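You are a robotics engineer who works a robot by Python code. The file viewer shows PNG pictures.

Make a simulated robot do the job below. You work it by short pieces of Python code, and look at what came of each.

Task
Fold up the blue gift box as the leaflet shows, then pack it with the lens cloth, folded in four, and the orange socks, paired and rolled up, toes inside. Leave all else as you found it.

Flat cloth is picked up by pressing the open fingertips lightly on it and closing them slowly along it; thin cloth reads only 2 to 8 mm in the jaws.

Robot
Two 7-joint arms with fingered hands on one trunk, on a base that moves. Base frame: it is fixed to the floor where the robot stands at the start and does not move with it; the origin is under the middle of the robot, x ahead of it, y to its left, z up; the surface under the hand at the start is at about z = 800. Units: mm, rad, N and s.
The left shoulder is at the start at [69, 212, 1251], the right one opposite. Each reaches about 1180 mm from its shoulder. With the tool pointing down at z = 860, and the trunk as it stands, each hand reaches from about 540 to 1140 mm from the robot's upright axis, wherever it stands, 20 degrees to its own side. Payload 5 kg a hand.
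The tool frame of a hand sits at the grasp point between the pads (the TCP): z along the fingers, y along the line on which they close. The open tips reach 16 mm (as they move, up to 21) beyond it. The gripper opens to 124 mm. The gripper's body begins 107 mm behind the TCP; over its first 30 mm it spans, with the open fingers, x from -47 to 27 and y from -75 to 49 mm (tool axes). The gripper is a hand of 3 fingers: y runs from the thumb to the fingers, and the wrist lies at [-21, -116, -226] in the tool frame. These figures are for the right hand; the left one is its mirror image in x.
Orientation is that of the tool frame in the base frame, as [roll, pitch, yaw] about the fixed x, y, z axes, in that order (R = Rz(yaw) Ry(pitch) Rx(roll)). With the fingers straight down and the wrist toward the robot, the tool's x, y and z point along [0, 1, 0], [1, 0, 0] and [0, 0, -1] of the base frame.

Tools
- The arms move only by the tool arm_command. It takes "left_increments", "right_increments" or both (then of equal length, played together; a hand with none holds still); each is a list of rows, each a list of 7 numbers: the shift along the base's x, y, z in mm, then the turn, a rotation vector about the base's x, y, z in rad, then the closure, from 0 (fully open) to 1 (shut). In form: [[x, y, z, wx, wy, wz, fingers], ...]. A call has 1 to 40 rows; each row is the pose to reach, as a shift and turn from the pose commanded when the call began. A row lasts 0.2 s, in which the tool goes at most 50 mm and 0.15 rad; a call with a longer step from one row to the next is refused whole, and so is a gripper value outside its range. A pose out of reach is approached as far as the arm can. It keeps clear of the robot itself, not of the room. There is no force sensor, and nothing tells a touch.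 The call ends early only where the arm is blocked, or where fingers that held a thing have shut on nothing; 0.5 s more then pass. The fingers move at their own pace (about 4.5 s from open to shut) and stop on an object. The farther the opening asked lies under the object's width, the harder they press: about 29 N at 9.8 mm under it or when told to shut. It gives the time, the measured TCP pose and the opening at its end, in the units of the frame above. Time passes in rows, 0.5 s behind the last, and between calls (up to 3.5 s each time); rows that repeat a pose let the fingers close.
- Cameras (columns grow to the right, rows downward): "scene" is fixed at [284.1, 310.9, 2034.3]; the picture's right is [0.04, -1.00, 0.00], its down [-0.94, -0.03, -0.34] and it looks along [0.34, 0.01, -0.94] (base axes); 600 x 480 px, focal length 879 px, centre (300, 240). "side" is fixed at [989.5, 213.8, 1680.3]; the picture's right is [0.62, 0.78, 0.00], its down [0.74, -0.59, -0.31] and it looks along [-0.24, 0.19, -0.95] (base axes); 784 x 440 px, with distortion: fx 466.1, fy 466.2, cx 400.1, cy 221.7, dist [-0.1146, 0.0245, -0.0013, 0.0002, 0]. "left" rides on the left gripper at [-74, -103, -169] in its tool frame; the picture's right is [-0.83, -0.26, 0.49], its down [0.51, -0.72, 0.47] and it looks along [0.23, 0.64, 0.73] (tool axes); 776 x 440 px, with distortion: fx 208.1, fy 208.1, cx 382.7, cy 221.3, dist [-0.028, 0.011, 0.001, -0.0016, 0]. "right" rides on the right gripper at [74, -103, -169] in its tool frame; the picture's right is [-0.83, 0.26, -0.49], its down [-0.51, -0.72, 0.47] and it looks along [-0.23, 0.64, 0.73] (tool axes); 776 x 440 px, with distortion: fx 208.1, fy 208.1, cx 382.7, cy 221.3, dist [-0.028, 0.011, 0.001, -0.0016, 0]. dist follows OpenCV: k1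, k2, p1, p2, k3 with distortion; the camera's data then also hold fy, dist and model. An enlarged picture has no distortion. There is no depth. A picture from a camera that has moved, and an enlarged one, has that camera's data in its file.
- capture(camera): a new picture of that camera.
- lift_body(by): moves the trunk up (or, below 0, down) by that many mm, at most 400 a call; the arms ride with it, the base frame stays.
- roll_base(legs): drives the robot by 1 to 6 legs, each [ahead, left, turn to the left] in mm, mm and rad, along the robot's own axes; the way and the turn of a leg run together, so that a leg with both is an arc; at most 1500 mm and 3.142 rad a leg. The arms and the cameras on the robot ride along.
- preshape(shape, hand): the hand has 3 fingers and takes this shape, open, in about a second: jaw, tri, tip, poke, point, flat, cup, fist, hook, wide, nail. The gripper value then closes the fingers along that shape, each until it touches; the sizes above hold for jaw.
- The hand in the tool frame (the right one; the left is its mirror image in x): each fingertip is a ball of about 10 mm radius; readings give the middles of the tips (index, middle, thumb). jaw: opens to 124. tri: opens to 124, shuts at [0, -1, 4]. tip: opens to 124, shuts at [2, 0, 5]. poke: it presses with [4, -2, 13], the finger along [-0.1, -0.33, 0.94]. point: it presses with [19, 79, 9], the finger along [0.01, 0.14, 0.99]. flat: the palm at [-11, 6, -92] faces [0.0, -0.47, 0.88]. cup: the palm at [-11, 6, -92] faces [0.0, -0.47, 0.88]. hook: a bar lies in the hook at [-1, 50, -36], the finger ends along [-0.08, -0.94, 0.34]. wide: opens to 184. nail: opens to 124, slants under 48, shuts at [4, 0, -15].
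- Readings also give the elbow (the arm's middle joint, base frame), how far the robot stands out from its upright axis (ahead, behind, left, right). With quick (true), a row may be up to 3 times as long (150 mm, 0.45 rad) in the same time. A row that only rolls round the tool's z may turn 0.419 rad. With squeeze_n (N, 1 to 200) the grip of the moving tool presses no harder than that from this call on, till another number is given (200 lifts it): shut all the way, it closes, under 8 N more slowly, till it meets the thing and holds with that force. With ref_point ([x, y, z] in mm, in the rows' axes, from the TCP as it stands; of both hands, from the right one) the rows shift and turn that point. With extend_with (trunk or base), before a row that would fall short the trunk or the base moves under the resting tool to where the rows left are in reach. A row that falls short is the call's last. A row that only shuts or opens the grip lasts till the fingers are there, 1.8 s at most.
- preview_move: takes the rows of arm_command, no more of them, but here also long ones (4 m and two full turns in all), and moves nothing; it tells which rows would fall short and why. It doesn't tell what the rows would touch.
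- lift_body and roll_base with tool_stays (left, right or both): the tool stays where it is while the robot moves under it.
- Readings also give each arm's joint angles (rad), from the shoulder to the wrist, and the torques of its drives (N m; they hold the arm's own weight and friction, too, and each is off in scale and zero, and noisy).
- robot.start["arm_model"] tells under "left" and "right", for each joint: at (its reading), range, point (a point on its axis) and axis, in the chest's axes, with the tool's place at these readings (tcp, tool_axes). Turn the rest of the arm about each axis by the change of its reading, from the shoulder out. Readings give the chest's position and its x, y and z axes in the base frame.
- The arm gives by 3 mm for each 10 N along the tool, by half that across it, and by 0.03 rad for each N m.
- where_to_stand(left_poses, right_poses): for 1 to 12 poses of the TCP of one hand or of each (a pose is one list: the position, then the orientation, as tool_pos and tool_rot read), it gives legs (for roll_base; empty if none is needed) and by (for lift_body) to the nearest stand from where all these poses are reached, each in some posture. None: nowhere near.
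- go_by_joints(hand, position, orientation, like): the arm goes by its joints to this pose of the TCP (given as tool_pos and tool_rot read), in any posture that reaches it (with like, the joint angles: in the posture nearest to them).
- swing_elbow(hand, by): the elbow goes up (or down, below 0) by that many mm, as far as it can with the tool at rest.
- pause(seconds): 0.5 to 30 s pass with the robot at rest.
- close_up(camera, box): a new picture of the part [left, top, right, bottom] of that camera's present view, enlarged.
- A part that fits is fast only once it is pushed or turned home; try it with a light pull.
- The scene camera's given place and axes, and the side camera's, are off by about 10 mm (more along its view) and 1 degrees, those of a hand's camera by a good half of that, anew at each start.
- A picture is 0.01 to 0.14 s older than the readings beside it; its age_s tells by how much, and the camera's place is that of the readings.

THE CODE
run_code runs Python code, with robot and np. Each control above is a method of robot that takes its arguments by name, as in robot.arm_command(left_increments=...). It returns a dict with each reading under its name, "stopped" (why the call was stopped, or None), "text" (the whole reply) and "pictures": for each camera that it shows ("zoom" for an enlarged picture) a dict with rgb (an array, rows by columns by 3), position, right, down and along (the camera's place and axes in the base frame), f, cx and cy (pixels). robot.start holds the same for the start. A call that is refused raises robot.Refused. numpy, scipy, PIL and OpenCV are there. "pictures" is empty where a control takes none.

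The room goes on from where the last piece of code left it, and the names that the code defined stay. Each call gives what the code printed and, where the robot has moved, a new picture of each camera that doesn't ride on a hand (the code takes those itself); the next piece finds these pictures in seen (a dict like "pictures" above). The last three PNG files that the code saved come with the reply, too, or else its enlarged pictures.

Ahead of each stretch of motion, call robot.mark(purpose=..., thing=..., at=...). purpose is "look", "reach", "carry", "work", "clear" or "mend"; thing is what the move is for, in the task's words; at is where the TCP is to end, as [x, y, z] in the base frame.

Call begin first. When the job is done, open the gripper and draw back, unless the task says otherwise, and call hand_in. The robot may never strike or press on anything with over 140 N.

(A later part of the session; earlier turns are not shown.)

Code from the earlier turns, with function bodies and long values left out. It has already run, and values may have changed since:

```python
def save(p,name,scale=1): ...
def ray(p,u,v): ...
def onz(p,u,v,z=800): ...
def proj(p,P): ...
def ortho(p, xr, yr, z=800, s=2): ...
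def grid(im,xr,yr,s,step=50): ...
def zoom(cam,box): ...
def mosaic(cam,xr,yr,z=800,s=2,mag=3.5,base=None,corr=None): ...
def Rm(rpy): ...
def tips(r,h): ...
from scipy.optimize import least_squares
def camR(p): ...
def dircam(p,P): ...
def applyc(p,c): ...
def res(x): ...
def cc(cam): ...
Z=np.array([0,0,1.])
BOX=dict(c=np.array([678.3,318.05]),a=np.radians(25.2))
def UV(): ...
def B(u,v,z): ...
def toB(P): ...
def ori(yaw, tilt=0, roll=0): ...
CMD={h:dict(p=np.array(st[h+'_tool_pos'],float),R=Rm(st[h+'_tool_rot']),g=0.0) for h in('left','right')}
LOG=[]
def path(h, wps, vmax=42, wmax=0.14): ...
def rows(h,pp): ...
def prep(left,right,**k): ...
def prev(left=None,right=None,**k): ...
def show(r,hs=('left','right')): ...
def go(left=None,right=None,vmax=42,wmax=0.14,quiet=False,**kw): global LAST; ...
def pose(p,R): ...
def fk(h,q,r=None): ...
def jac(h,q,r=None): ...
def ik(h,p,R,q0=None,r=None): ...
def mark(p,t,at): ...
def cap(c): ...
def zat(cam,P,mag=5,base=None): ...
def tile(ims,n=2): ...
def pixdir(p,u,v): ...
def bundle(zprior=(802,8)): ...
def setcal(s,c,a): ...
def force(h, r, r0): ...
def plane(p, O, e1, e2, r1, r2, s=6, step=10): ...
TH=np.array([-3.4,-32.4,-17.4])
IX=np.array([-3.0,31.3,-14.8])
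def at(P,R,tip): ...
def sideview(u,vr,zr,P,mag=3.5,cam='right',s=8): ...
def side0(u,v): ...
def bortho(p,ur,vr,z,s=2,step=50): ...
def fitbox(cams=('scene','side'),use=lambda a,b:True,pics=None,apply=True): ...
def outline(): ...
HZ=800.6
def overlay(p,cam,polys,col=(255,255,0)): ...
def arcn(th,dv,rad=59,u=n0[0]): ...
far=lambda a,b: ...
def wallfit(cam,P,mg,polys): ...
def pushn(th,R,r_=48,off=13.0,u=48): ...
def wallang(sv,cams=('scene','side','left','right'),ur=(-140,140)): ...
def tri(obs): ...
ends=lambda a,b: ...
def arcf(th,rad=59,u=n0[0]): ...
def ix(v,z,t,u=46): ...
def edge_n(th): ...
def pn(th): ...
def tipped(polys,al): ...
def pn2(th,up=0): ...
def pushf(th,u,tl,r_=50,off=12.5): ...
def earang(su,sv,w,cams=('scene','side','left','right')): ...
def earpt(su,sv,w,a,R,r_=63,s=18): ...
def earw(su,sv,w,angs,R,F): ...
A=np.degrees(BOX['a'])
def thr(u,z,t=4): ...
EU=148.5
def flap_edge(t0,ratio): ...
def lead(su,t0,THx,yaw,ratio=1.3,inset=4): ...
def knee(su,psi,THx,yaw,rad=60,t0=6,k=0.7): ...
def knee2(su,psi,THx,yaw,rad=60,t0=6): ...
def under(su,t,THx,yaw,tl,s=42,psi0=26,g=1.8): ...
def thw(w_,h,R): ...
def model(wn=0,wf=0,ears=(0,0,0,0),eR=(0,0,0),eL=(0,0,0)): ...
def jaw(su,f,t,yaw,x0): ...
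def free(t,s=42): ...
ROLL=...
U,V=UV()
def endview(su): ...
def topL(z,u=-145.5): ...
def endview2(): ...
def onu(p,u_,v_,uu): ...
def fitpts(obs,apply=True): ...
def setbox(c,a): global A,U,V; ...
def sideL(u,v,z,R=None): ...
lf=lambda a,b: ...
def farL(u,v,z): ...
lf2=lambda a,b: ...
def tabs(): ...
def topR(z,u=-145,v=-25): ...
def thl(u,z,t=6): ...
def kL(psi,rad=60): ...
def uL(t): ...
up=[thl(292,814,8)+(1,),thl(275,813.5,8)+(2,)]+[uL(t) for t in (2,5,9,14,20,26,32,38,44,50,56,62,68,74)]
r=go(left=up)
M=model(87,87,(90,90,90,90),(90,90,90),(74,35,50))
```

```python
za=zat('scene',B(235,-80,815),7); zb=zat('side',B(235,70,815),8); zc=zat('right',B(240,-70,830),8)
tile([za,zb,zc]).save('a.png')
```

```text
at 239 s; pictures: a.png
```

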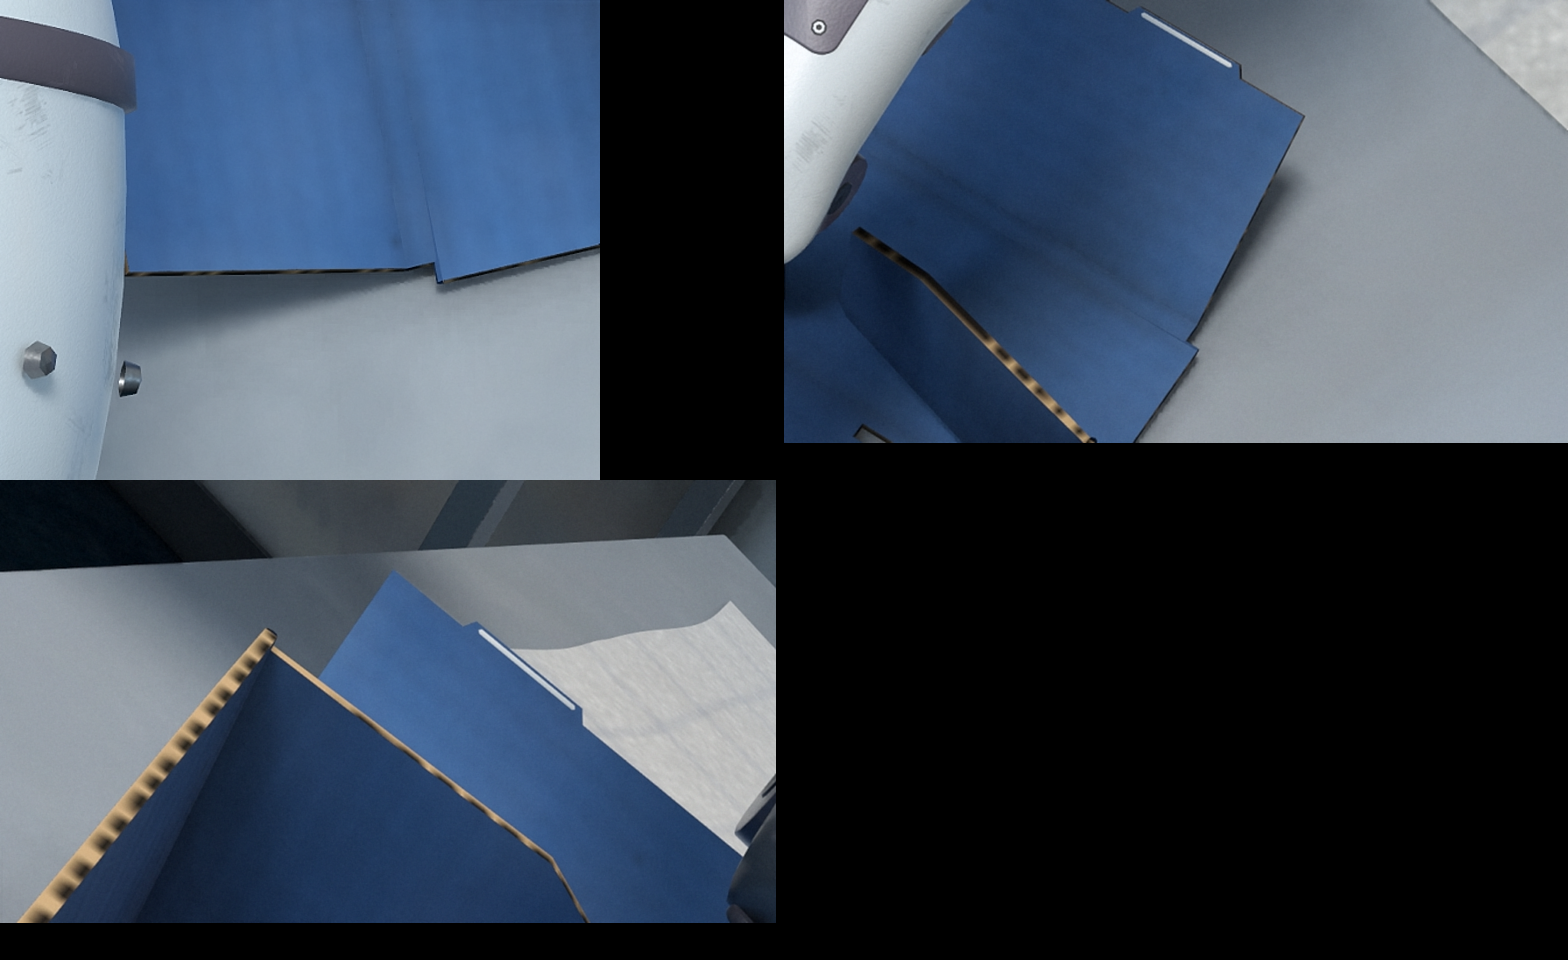

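```python
def flapfit(obs,x0=(3,3,25)):
    def pts(x):
        t0=np.radians(x[0]); t1=t0+np.radians(x[1]); t2=t1+np.radians(x[2]); e=lambda t:np.array([np.cos(t),np.sin(t)])
        a=63*e(t0); b=a+6.3*e(t1); c=b+62.2*e(t2); return a,b,c
    def f(x):
        P=pts(x); out=[]
        for p,u_,v_,k,v in obs:
            q=P[k]; out+=list((proj(p,B(EU+q[0],v,HZ+.6+q[1]))[0]-[u_,v_])/p['f']*np.linalg.norm(np.array(p['position'])-B(EU+q[0],v,HZ+q[1])))
        return np.r_[out,(x[1]-x0[1])*.05]
    s=least_squares(f,x0); print(s.x.round(1),s.fun.round(1),[q.round(1) for q in pts(s.x)]); return s.x
Za,Zb,Zc=cc('scene')(za),cc('side')(zb),cc('right')(zc)
flapfit([(Za,440,282,0,-93),(Za,405,270,1,-89.7),(Zb,413,350,0,93),(Zb,520,117,2,86.6),(Zc,394,91,2,-86.6),(Za,126,272,2,-86.6)])
for l in LOG:
    if 150<l['clock']<196: print(l['clock'],l['right_tool_pos'],np.round(l['right_tool_rot'],2),l['right_width'],l['right_shape'])
```

```text
[  3.5 -12.9  49.4] [-0.7  0.4 -0.2  1.4 -1.4  0.  -0.6  0.1 -2.5 -2.  -0.6  1.1 -0.8] [array([62.9,  3.8]), array([69.1,  2.8]), array([116.8,  42.8])]
150.6 [792.1, 83.1, 795.5] [ 3.04  0.   -2.7 ] 43.2 nail
151.9 [788.6, 90.7, 795.9] [ 3.04  0.   -2.7 ] 44.1 nail
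153.7 [787.0, 94.0, 817.5] [-2.88  0.   -2.7 ] 43.5 nail
156.1 [793.0, 81.6, 816.4] [-3.03  0.   -2.7 ] 42.9 nail
159.7 [719.0, 236.1, 883.7] [ 2.96  0.   -2.7 ] 43.2 nail
162.0 [810.9, 36.6, 934.5] [ 2.96  0.   -2.7 ] 43.2 nail
171.0 [730.7, 200.2, 856.4] [ 2.86  0.01 -2.7 ] 40.6 jaw
173.8 [734.1, 192.5, 834.9] [-2.98  0.   -2.7 ] 34.8 jaw
184.2 [733.7, 194.0, 833.4] [-3.04  0.   -2.7 ] 34.2 jaw
187.6 [735.6, 193.3, 830.7] [-3.04 -0.   -2.7 ] 18.6 jaw
190.2 [735.3, 193.9, 830.0] [-3.04 -0.   -2.7 ] 18.3 jaw
193.1 [735.1, 193.6, 830.5] [-3.04  0.   -2.7 ] 16.8 jaw
at 239 s; pictures: none, as the robot has not moved
```

```python
def pin(cx,ch,tl,g,n=1):
    R=ori(A-90,tl); return (at(B(EU+cx+2,0,801.7+ch),R,np.array([2,0,4.3])),R,g,n)
E=lambda a:np.array([np.cos(np.radians(a)),np.sin(np.radians(a))])
def lnk(t0,psi,s=46): return 63*E(t0)+6.3*E(t0+2)+s*E(psi)
mark('mend','blue gift box: grip the left flap by its inner wall',pin(102,36,38,.68)[0])
prev(left=[pin(90,110,25,.65,3),pin(130,72,38,.68,3),pin(102,36,38,.68,3)]+[pin(*lnk(t,t+50-t/8),np.interp(t,[3,80],[38,-24]),1,2) for t in (20,40,60,80)])
r=go(left=[pin(50,112,20,.65,3),pin(105,112,28,.65,2)])
robot.preshape(shape='jaw',hand='left'); CMD['left']['g']=0
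r=go(left=[pin(135,88,34,.4,5),pin(130,72,38,.68,5),pin(116,54,38,.68,3)])
print(toB(tips(r,'left')))
tile([zat('left',B(260,0,840),2.5),zat('scene',B(255,-20,830),5),zat('side',B(255,20,830),6)]).save('a.png')
```

```text
21 rows: every row is in reach
left fingertips at the last pose, as now bent (base frame): [[649.0, 480.0, 914.0], [660.0, 499.0, 967.0], [633.0, 535.0, 942.0]]
t 240.5
left [608.2, 629.6, 917.7] err [ 0.1 -0.2  0.2] [-0.001 -0.008 -0.001] w 43.8 tips [[-3.1, 32.0, -14.9], [13.3, -4.9, -57.7], [-3.2, -31.4, -17.4]] 
   q [0.798, 1.094, -0.052, 1.089, 2.166, -1.7, -1.574] tau [22.3, 40.49, 10.92, 6.72, 0.75, -0.22, 0.16]
t 244.5
left [605.4, 640.4, 859.0] err [ 0.5 -0.6 -0.1] [ 0.007 -0.002 -0.001] w 40.9 tips [[-8.2, 28.8, 5.3], [14.1, 28.5, 4.5], [-0.4, -30.7, 3.6]] 
   q [0.866, 0.984, -0.056, 0.838, 2.182, -1.82, -1.724] tau [22.8, 39.33, 8.53, 8.49, 1.03, -0.32, 0.07]
[[242.417  -9.944 872.375]
 [243.117  12.354 872.914]
 [290.539  -1.947 837.385]]
at 244 s; pictures: scene, side, a.png
```

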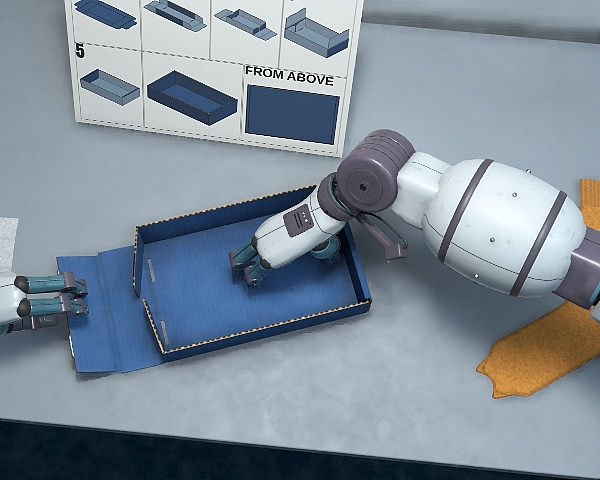

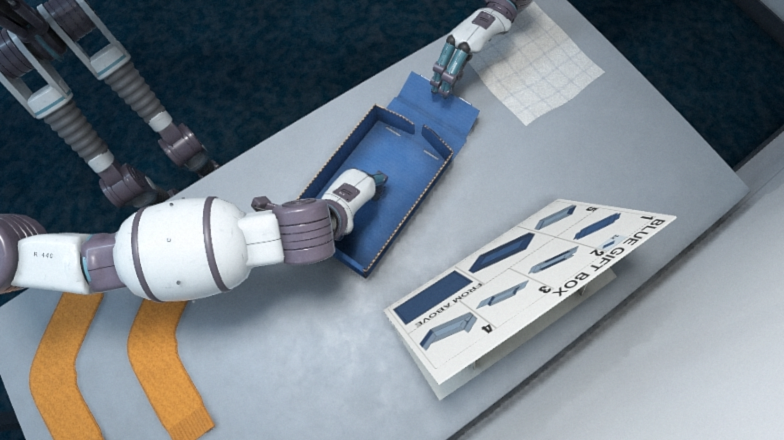

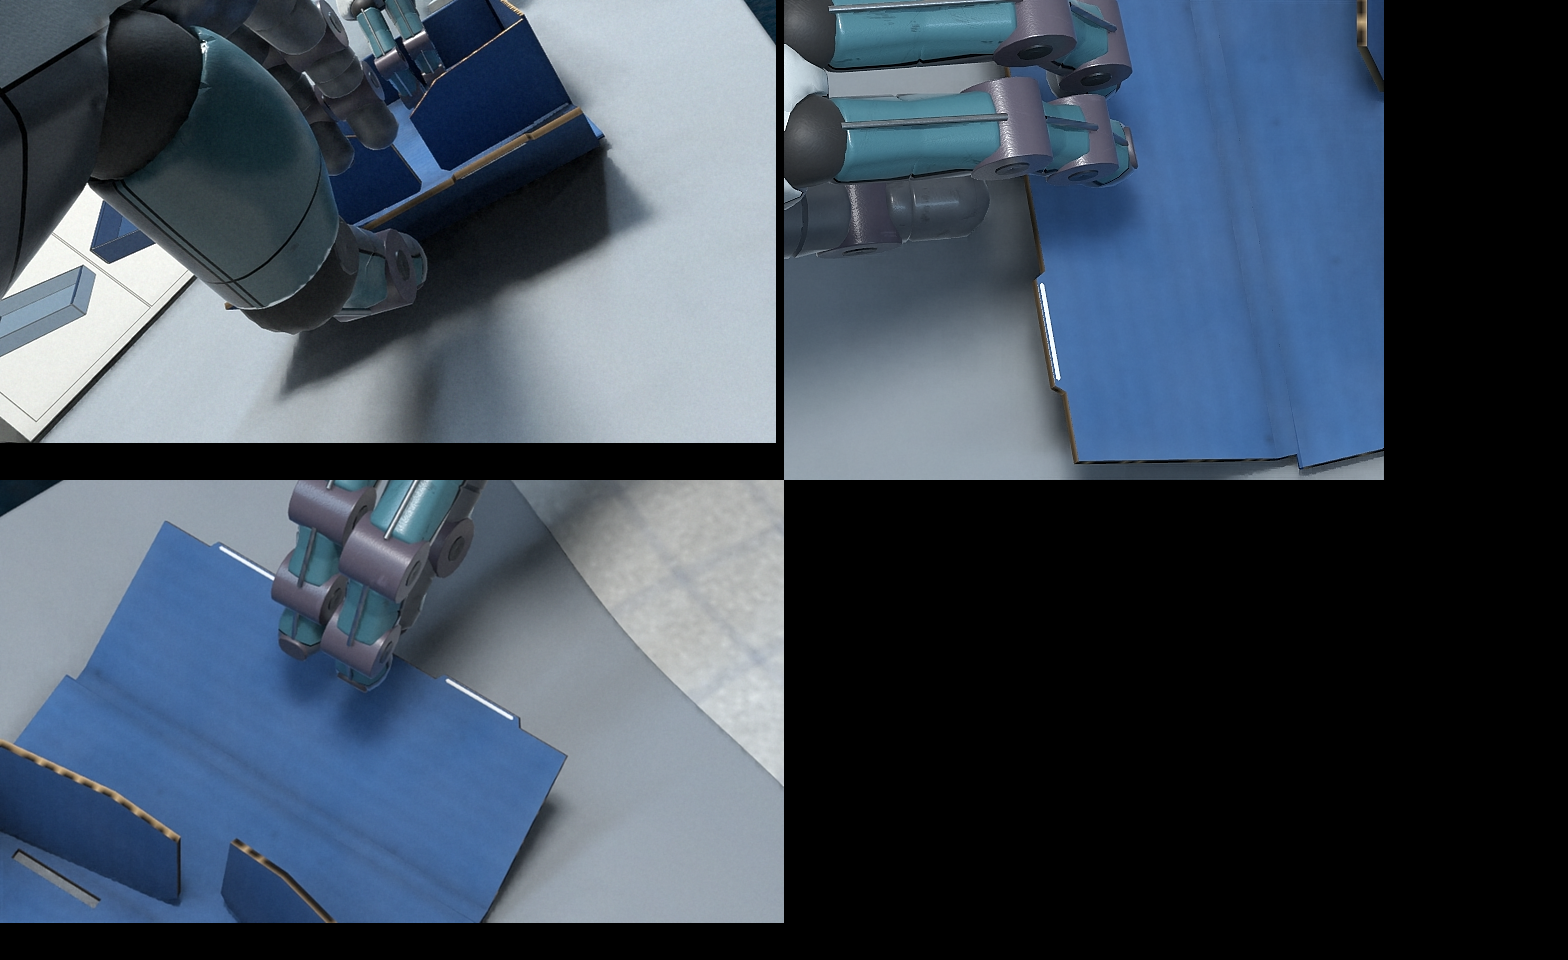

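```python
def pull(t,g=1,n=1,s=46): return pin(*lnk(t,t+50-t/8,s),np.interp(t,[3,80],[38,-24]),g,n)
mark('work','blue gift box: fold the left end wall up',pull(80)[0])
r=go(left=[pin(101,36,38,.85,3),pin(100,37,38,1,4),pin(99,38,38,1,2)],squeeze_n=30)
r=go(left=[pull(t) for t in (6,11,17,23,30)])
print(toB(tips(r,'left')))
M=model(87,87,(90,90,81,76),(90,90,90),(30,2,44))
tile([zat('left',B(240,0,860),2.5),wallfit('scene',(210,-40,840),4,M),wallfit('side',(210,30,840),5,M)]).save('a.png')
```

```text
t 247.7
left [610.9, 624.7, 843.0] err [ 1.3  0.  -0.1] [ 0.005 -0.003  0.003] w 6.1 tips [[-10.6, 9.9, 4.2], [15.2, 10.6, 3.8], [-1.4, -7.5, 0.8]] 
   q [0.845, 0.962, -0.051, 0.86, 2.173, -1.791, -1.728] tau [22.67, 38.15, 8.54, 7.91, 0.57, -1.12, 0.15]
t 249.1
left [618.7, 596.6, 881.0] err [ 0.8  0.4 -4.3] [ 0.007 -0.     0.004] w 5.5 tips [[-11.4, 9.5, 4.2], [15.2, 10.6, 3.8], [-1.4, -7.5, 0.8]] 
   q [0.763, 1.105, -0.112, 1.255, 2.004, -1.564, -1.489] tau [26.66, 41.62, 17.45, 8.68, 2.59, -0.36, 0.3]
[[212.339 -12.486 879.541]
 [211.492  14.116 880.281]
 [229.658  -2.549 878.173]]
at 249 s; pictures: scene, side, a.png
```

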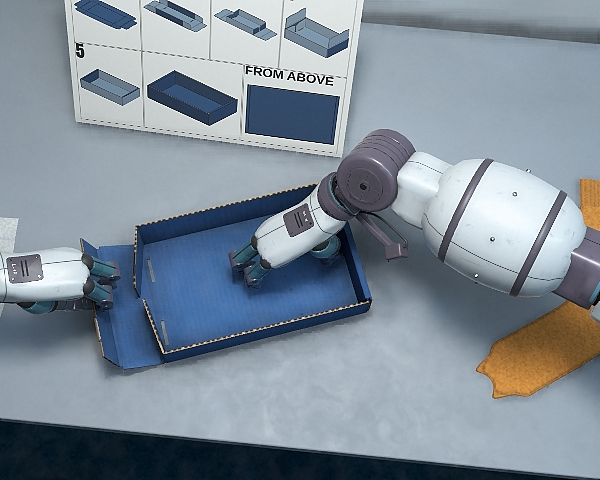

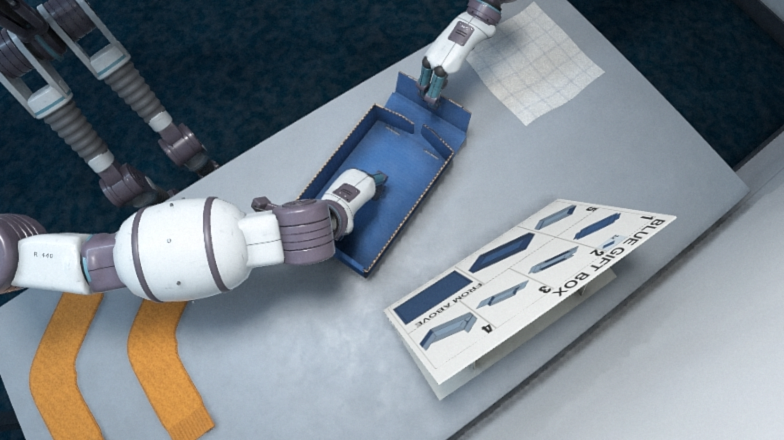

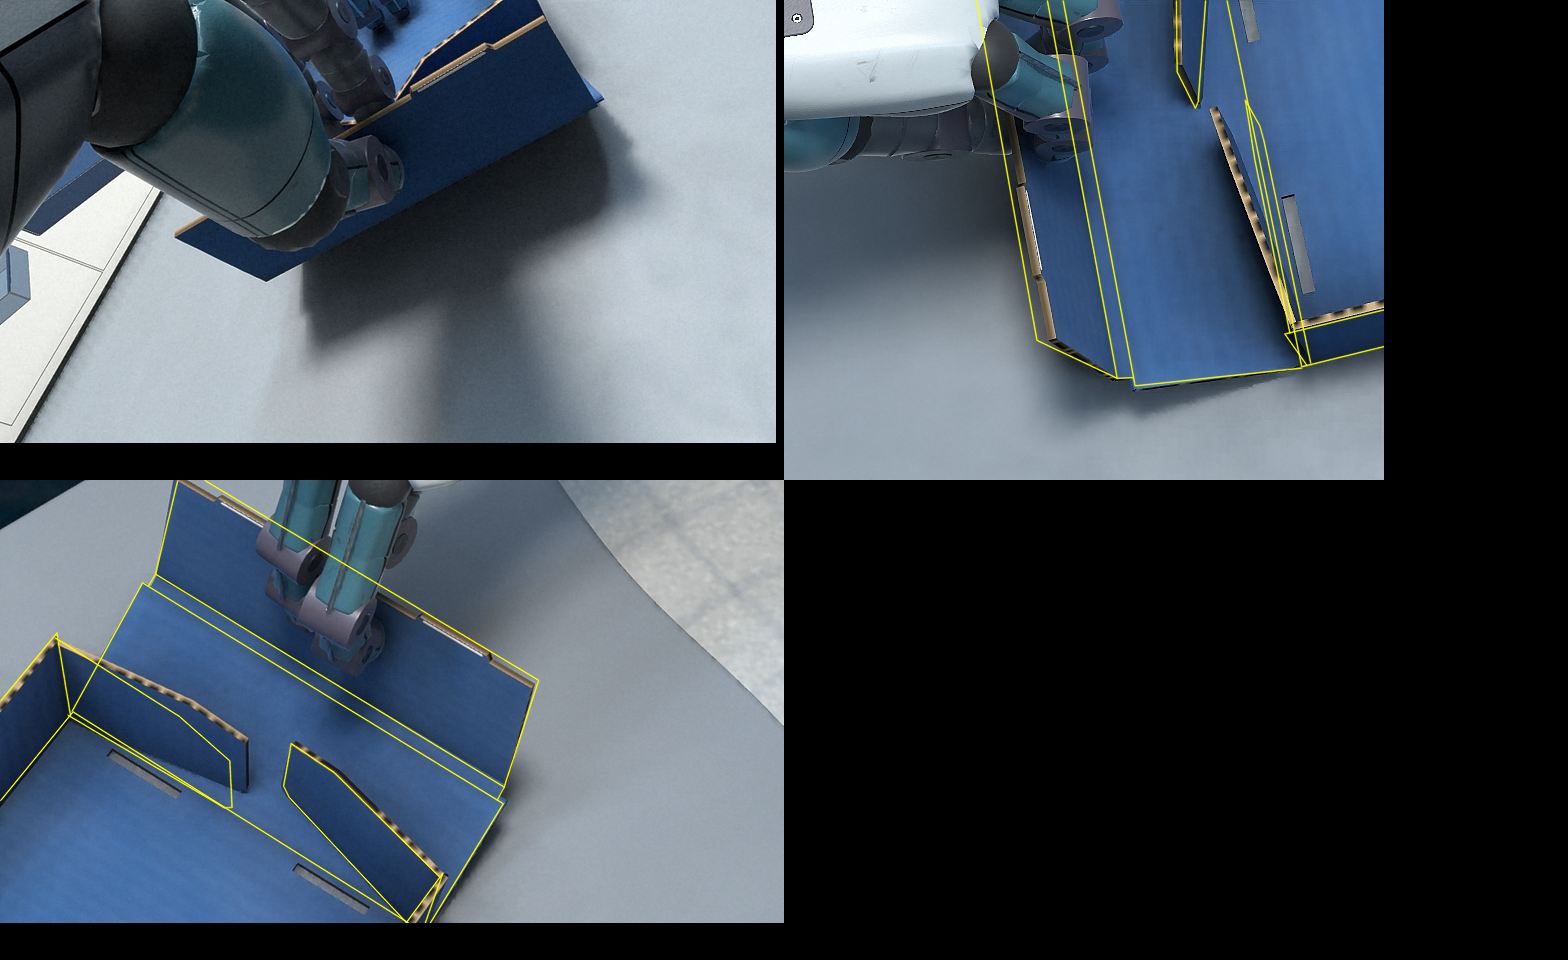

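```python
r=go(left=[pull(t) for t in (35,40,46,52)])
print(toB(tips(r,'left')))
M=model(87,87,(90,90,81,76),(90,90,90),(52,2,42))
tile([wallfit('right',(160,0,840),3,M),wallfit('scene',(190,-30,840),4,M),wallfit('side',(180,20,840),5,M),zat('side',B(-140,80,850),12)]).save('a.png')
```

```text
t 250.3
left [628.0, 564.2, 906.3] err [ 0.6  0.7 -0.2] [ 0.007 -0.     0.002] w 5.5 tips [[-8.9, 9.0, 3.5], [15.2, 10.6, 3.8], [-1.4, -7.5, 0.8]] 
   q [0.874, 1.171, -0.264, 1.477, 1.773, -1.515, -1.246] tau [24.4, 35.22, 15.56, 5.82, 0.95, -0.22, 0.22]
[[180.06  -10.129 902.5  ]
 [178.514  13.975 902.197]
 [196.48   -2.665 905.735]]
at 250 s; pictures: scene, side, a.png
```

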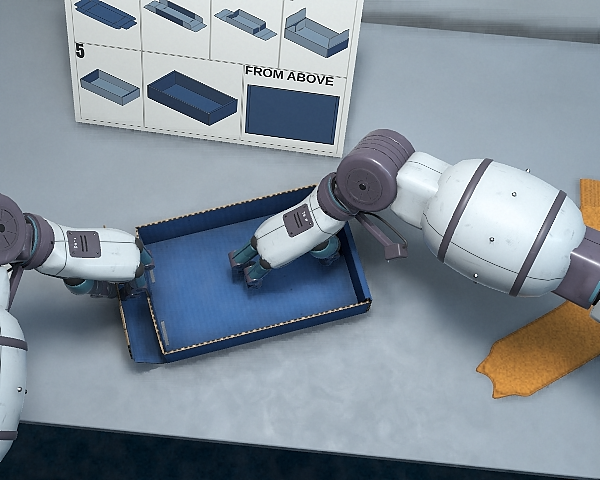

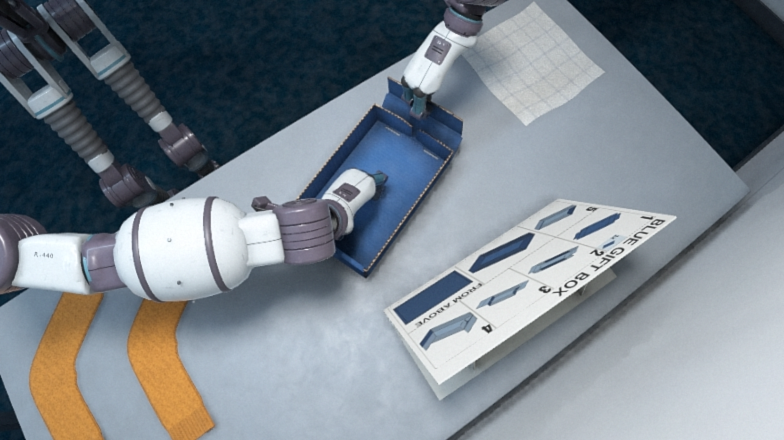

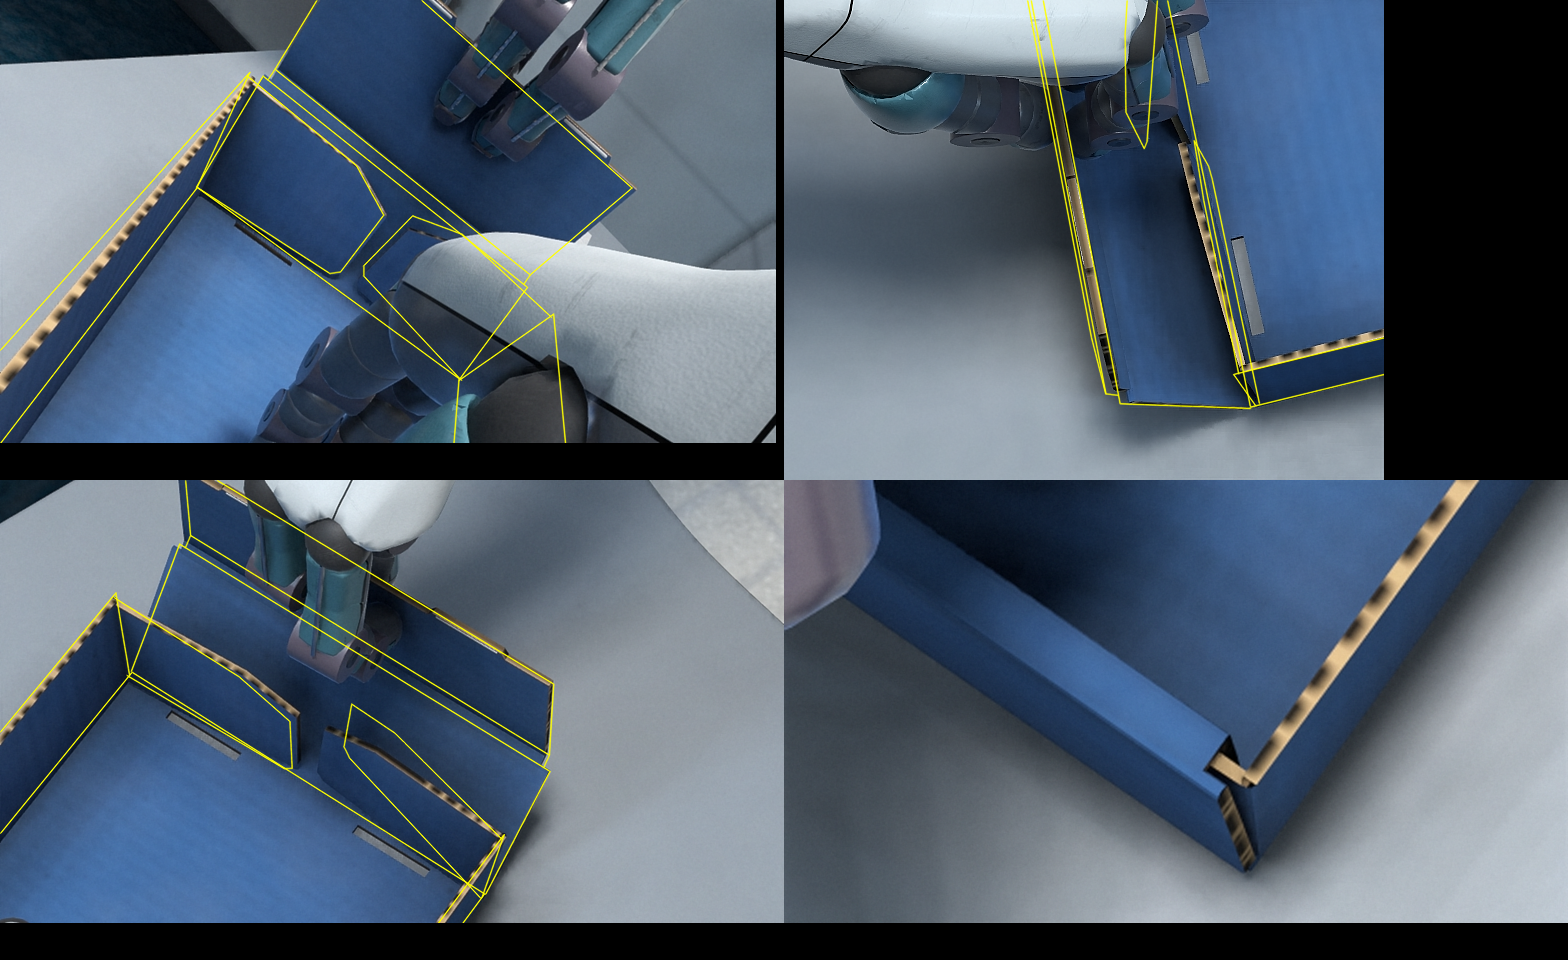

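```python
r=go(left=[pull(t) for t in (59,66,73,80,85)]+[pin(*lnk(76,118),-18,.92),pin(3,103,-11,.85),pin(17,101,-4,.78),pin(30,99,3,.71),pin(42,98,10,.64),pin(50,110,17,.64),pin(66,120,23,.64),pin(92,119,26,.64),pin(114,112,26,.64)])
print(toB(tips(r,'left')))
za=zat('scene',B(195,-70,860),6); zb=zat('side',B(195,70,860),7); zc=zat('right',B(200,-60,870),5)
tile([za,zb,zc,zat('left',B(200,-30,870),2.5)]).save('a.png')
```

```text
t 253.6
left [605.6, 638.1, 917.5] err [-0.  -0.2 -0.1] [-0.002 -0.004  0.001] w 45.5 tips [[-8.4, 32.1, 4.3], [14.9, 31.6, 3.9], [-0.5, -32.9, 2.7]] 
   q [0.803, 1.103, -0.061, 1.084, 2.143, -1.705, -1.576] tau [22.49, 41.1, 11.6, 6.96, 0.91, -0.03, 0.06]
[[235.463 -10.517 927.768]
 [236.106  12.782 927.976]
 [294.516  -2.582 900.57 ]]
at 254 s; pictures: scene, side, a.png
```

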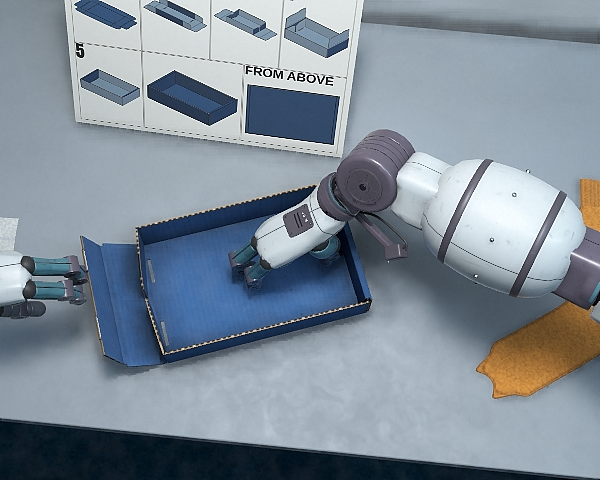

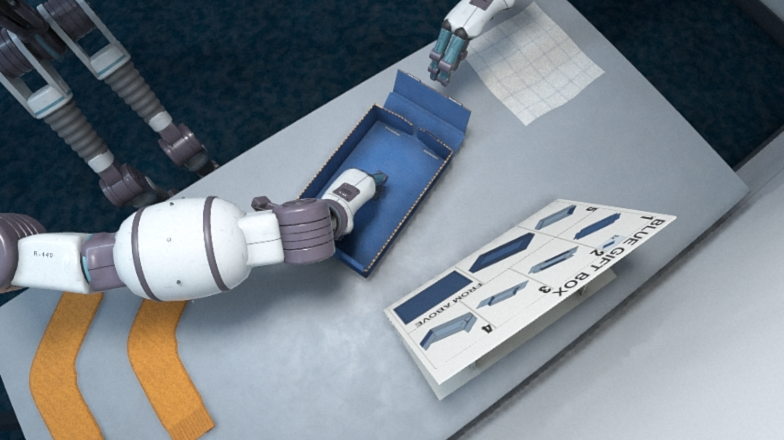

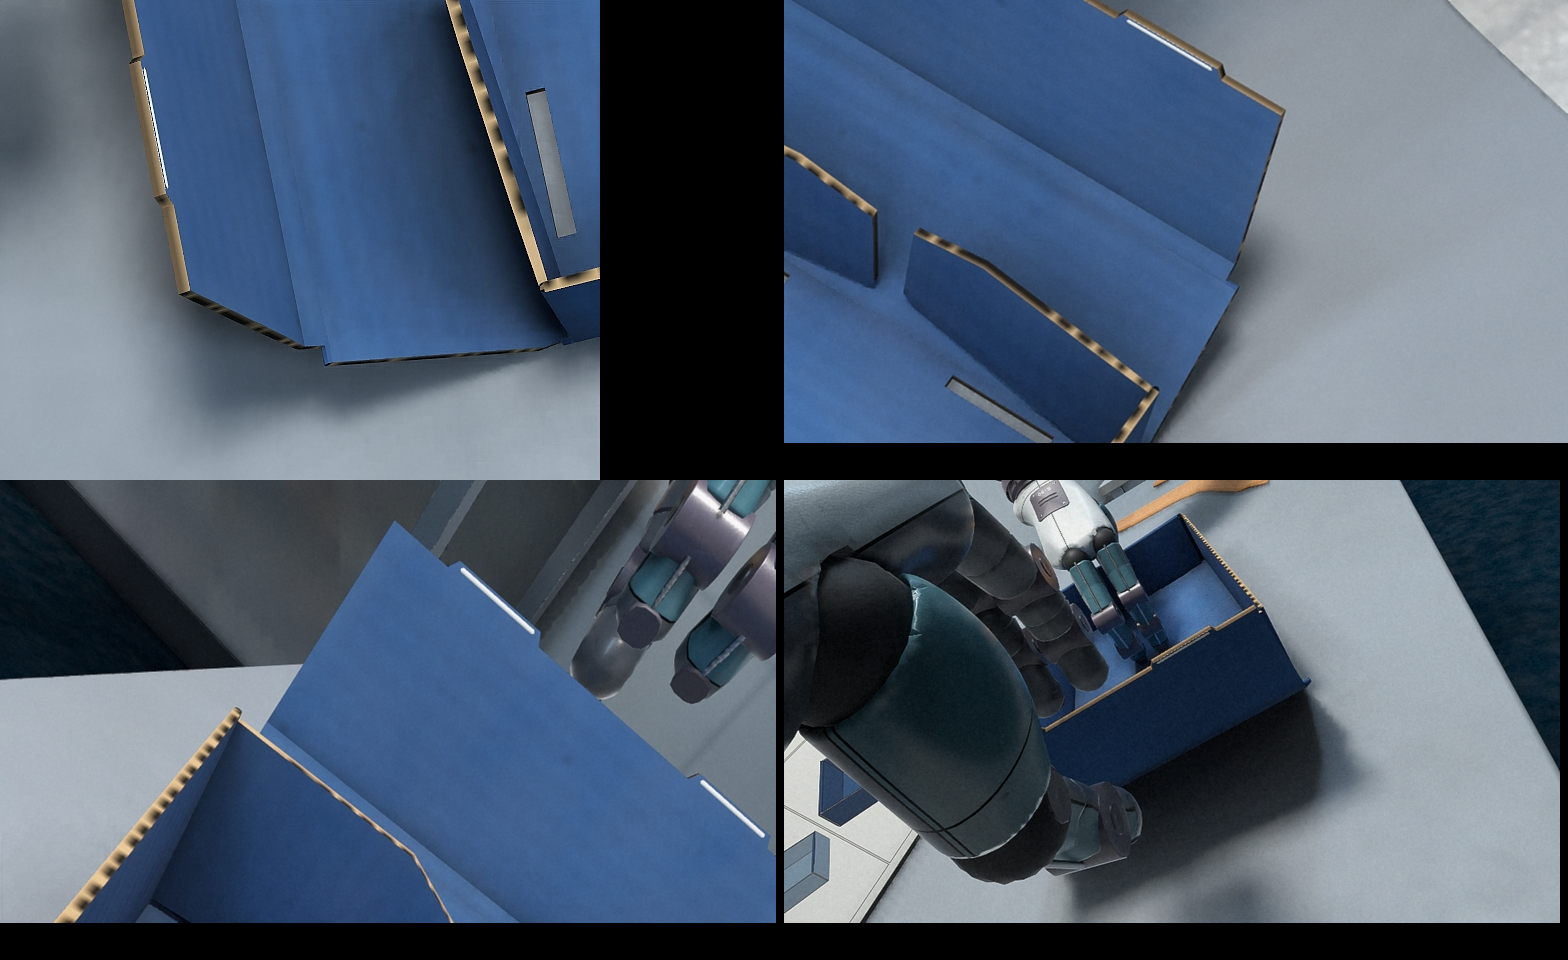

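```python
Za,Zb,Zc=cc('scene')(za),cc('side')(zb),cc('right')(zc)
print([toB(onz(Za,*q,801.8)).round(1) for q in ((545,88),(577,234))],toB(onz(Zb,945-784,384,801.8)).round(1))
x=flapfit([(Za,328,364,0,-93),(Za,305,347,1,-89.7),(Zb,453,286,0,93),(Zb,499,111,2,86.6),(Zc,394,41,2,-86.6),(Za,184,293,2,-86.6)],(35,3,38))
```

```text
[array([138.5, -30.9, 801.8]), array([138. , -68.2, 801.8])] [140.   30.4 801.8]
[ 40.4 -33.3  69.2] [-0.6 -2.  -2.3  0.1 -0.8  1.5  0.3  2.2 -0.6 -1.3 -1.6 -0.8 -1.8] [array([48. , 40.8]), array([54.2, 41.6]), array([ 68.9, 102. ])]
at 254 s; pictures: none, as the robot has not moved
```

```python
setbox(BOX['c']-1.5*U[:2],BOX['a'])
def jl(f,t,n=1,g=None):
    p,R,g0=jaw(1,f,t,A-90,2); return (p+2*U+1.5*Z,R,g0 if g is None else g,n)
def free2(t,s=41,off=11.8):
    t0=38+48*t; ps=75+76*t
    f=63*E(t0)+6.5*E(t0+4+15*t)+s*E(ps)+off*E(ps-90); tl=np.interp(t,[0,1],[26,34]); return f,f+65*E(-tl)
print(free2(0),free2(1),free(1))
mark('work','blue gift box: roll the left inner wall over the ears',jl(*ROLL[-1])[0])
r=go(left=[jl(*free2(0,58,20)),jl(*free2(0,41,17))]+[jl(*free2(t)) for t in (0.04,.16,.3,.44,.58,.72,.86,1)])
print(toB(tips(r,'left')))
M=model(87,87,(90,90,90,90),(90,90,90),(86,19,46))
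tile([wallfit('right',(140,0,860),3,M),wallfit('scene',(140,-50,850),5,M),wallfit('side',(140,50,850),6,M),zat('left',B(140,-60,860),2.5)]).save('a.png')
```

```text
(array([76.485, 79.685]), array([134.906,  51.191])) (array([-27.426,  99.323]), array([26.461, 62.975])) (array([-26.782, 101.872]), array([27.105, 65.524]))
t 256.0
left [638.3, 527.3, 886.3] err [ 0.4 -0.2 -0.1] [-0.    -0.004  0.001] w 45.5 tips [[-8.0, 31.7, 4.3], [14.8, 32.0, 5.8], [-0.5, -32.9, 2.7]] 
   q [0.74, 0.988, -0.052, 1.236, 2.196, -1.555, -1.515] tau [23.24, 36.2, 10.94, 8.12, 0.7, 0.14, 0.04]
[[123.478  -9.707 900.463]
 [122.408  13.098 899.48 ]
 [177.894  -2.111 865.632]]
at 256 s; pictures: scene, side, a.png
```

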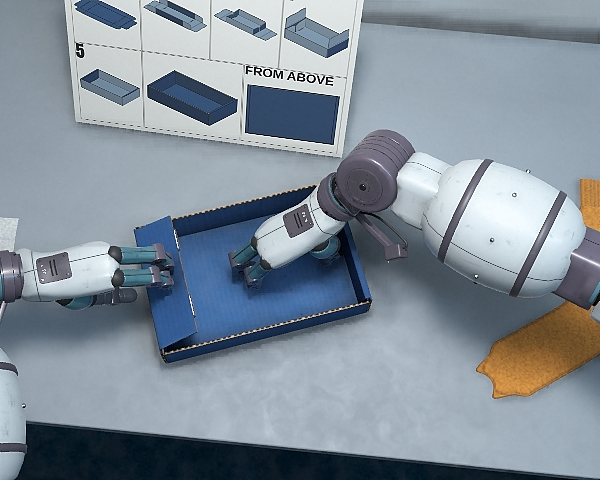

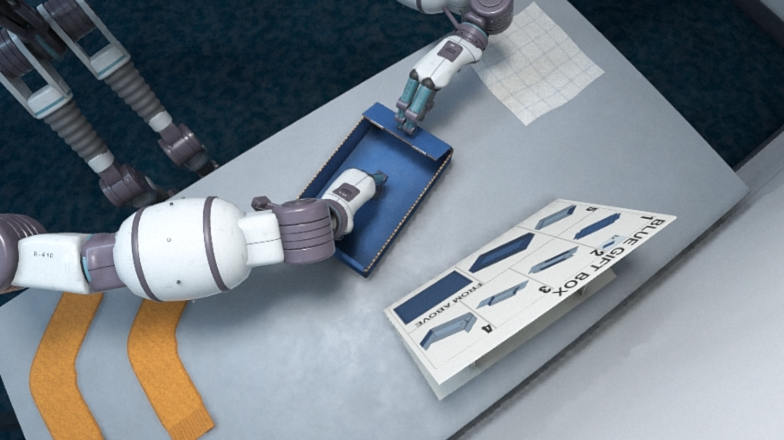

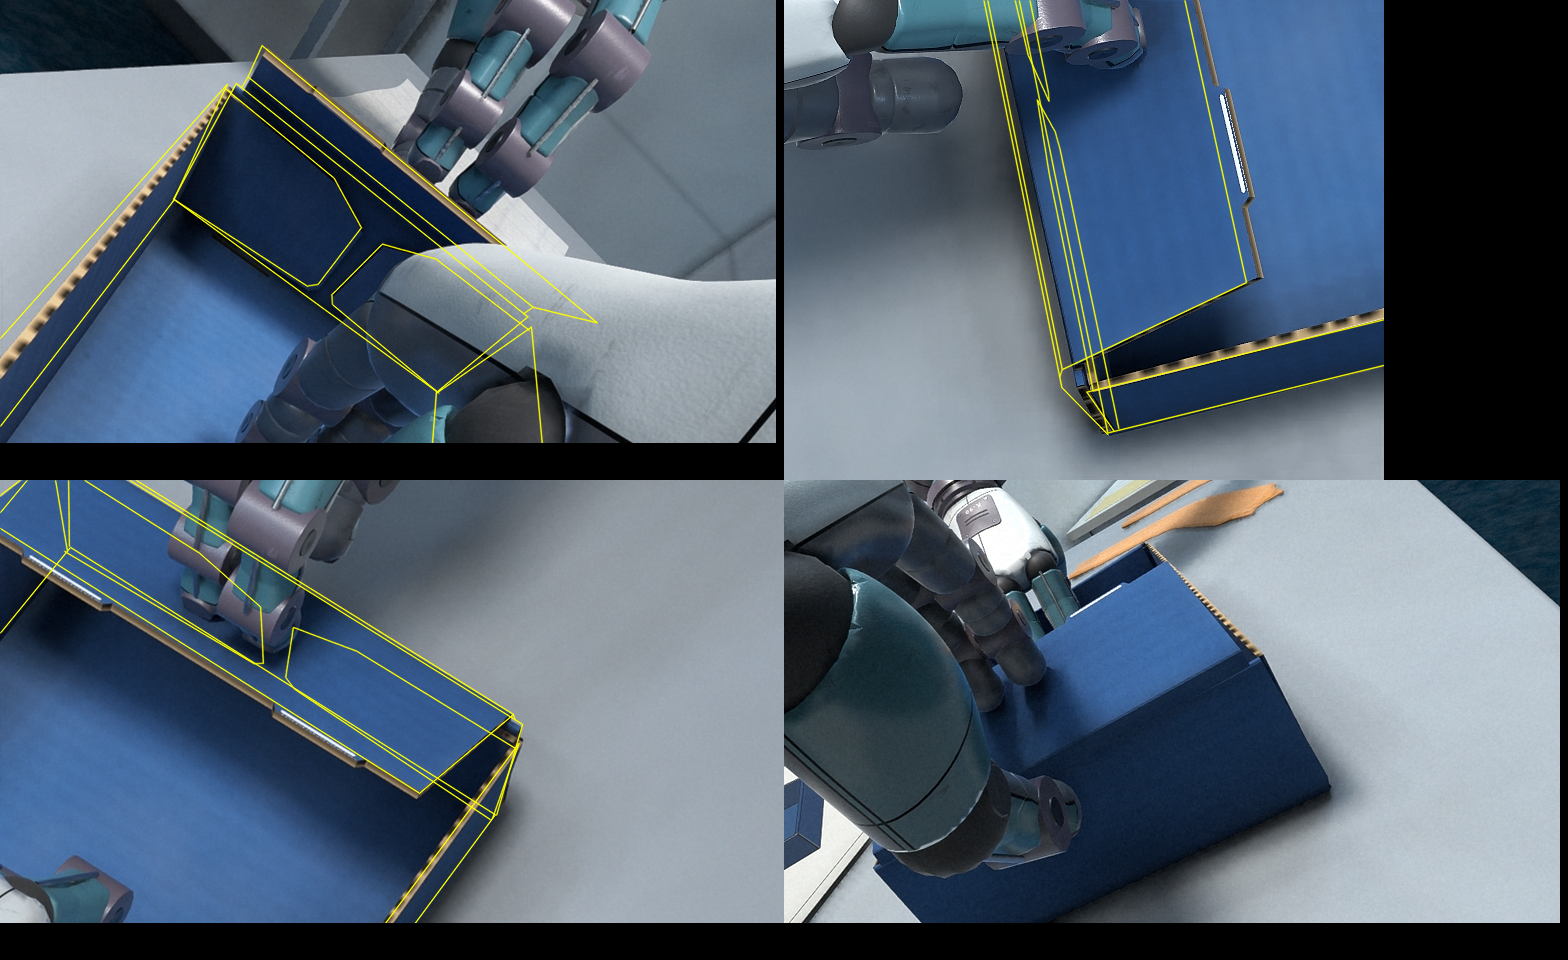

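```python
def cl(w,g=None,n=1):
    tl=np.interp(w,[8,12.8,24.3,34.6],[-6,-6,-3,5.6]); t=np.array([12.3,np.interp(w,[8,12.8,24.3,34.6],[28,28,32,36])])
    return jl(t+(w+20.5)*np.array([-np.cos(np.radians(tl)),np.sin(np.radians(tl))]),t,n,g)
def gap(r,h='left'): t=np.array(r[h+'_fingertips']); return (t[0,1]+t[1,1])/2-t[2,1]-20.5
r=go(left=[jl(*ROLL[0],2),jl(*ROLL[1]),jl(*ROLL[2]),jl(*ROLL[3],2),cl(29),cl(24),cl(20)],squeeze_n=40)
print(toB(tips(r,'left')),gap(r))
def lv(): return tile([zat('right',B(140,-30,830),4),zat('scene',B(135,-60,840),7),zat('side',B(135,50,840),7),zat('right',B(137,-50,803),11)])
lv().save('a.png')
```

```text
t 258.7
left [641.4, 517.7, 834.9] err [ 0.7 -0.  -0.1] [0.004 0.    0.001] w 31.6 tips [[-8.1, 24.3, 3.4], [14.9, 24.5, 4.0], [-0.9, -22.7, 3.0]] 
   q [0.874, 1.094, -0.358, 1.503, 1.662, -1.422, -1.21] tau [24.41, 33.01, 14.35, 5.34, -0.22, 0.33, -0.03]
[[118.089  -9.455 829.666]
 [117.953  13.546 829.076]
 [164.93   -2.296 833.622]] 26.599999999999994
at 259 s; pictures: scene, side, a.png
```

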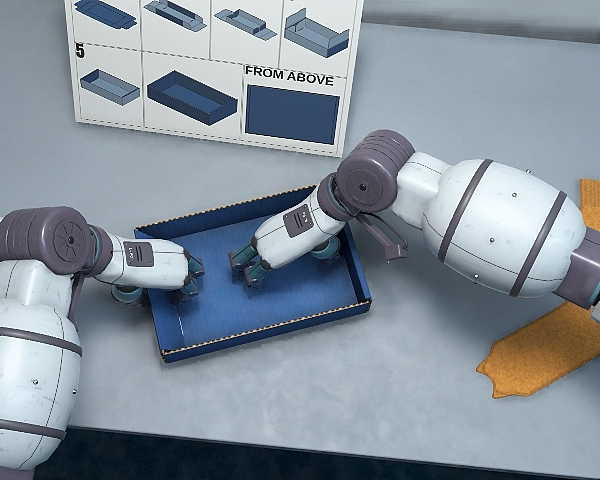

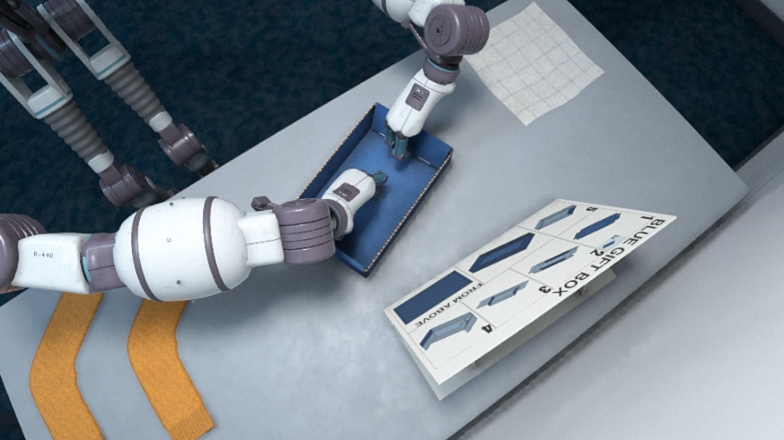

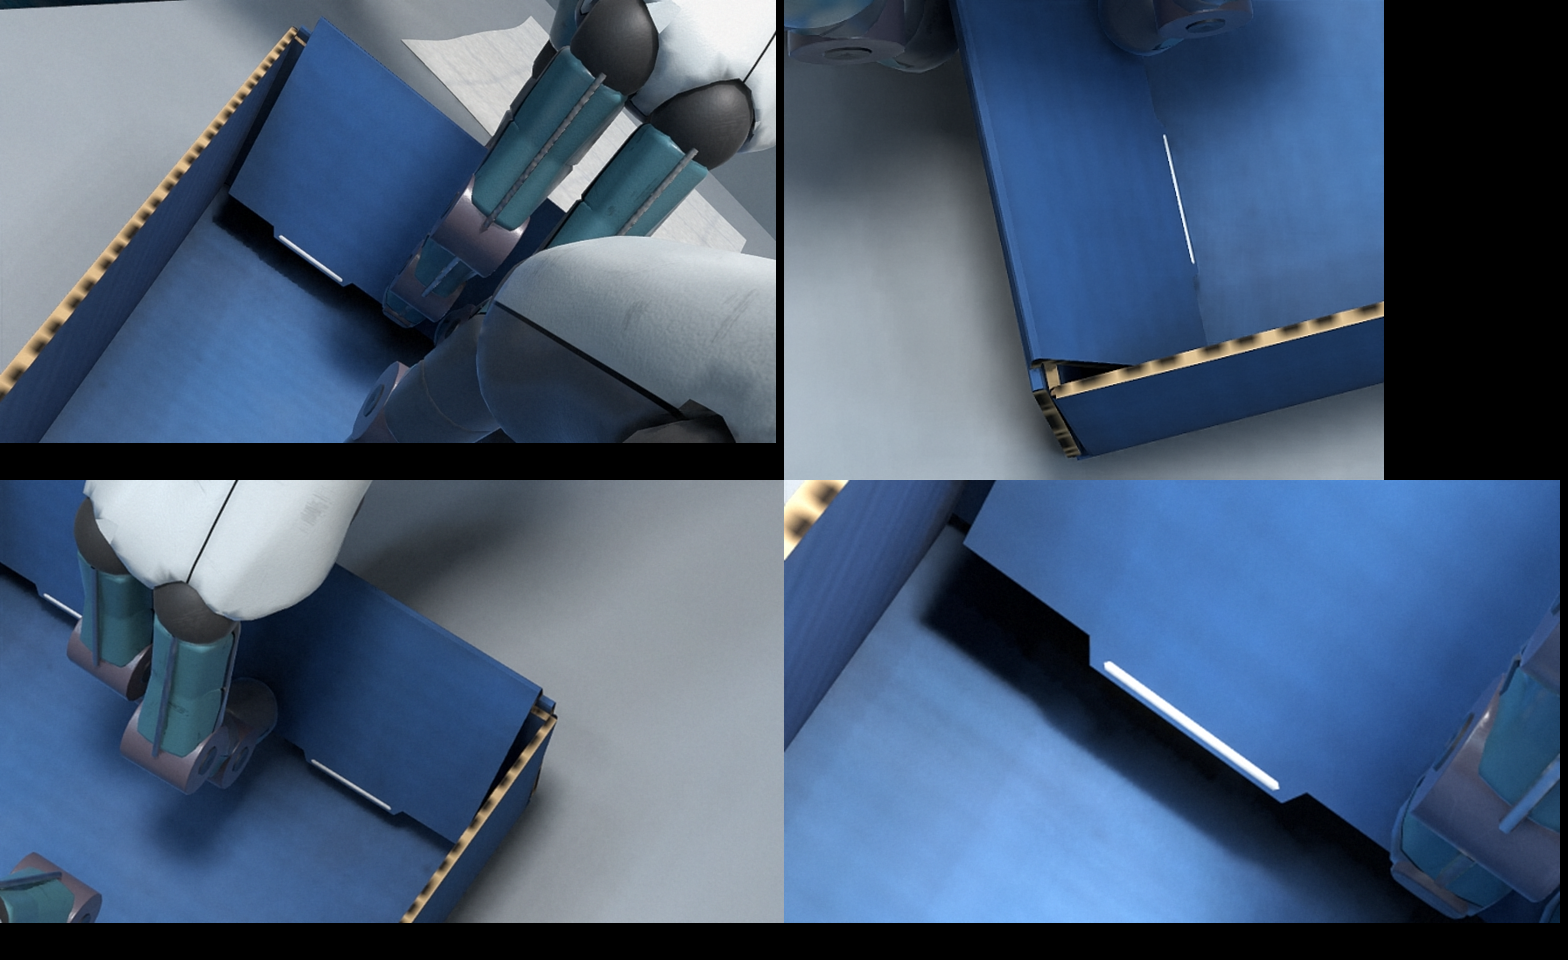

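```python
r=go(left=[cl(26,1-36/124,2),cl(24,1),cl(19,1),cl(14,1),cl(11,1,2)])
print(toB(tips(r,'left')),gap(r))
if gap(r)>7:
    w=r['left_width']; g0=gap(r)
    r=go(left=[cl(min(g0,11),1-(w+4.5)/124,2),cl(8,1),cl(6,1),cl(5,1,2)])
    print(toB(tips(r,'left')),gap(r))
lv().save('a.png')
```

```text
t 260.6
left [639.9, 522.7, 834.1] err [0.4 0.7 1.8] [-0.001 -0.003  0.002] w 20.9 tips [[-8.1, 18.1, 3.6], [15.6, 19.2, 4.0], [-1.3, -14.4, 1.6]] 
   q [0.88, 1.098, -0.367, 1.506, 1.641, -1.429, -1.203] tau [23.29, 28.18, 11.93, 5.63, 0.06, 0.54, 0.06]
[[129.639  -9.474 828.641]
 [128.628  14.229 828.202]
 [161.775  -2.748 833.979]] 12.549999999999997
t 262.4
left [639.4, 524.8, 832.1] err [ 0.7 -0.  -0.5] [ 0.    -0.002 -0.   ] w 19.4 tips [[-8.1, 18.1, 3.6], [14.6, 18.9, 4.2], [-0.6, -13.2, 1.2]] 
   q [0.878, 1.1, -0.367, 1.503, 1.641, -1.429, -1.206] tau [24.83, 30.92, 14.58, 6.19, 0.17, 0.23, 0.06]
[[131.822  -9.408 826.614]
 [131.084  13.293 825.979]
 [162.699  -1.914 832.283]] 11.2
at 262 s; pictures: scene, side, a.png
```

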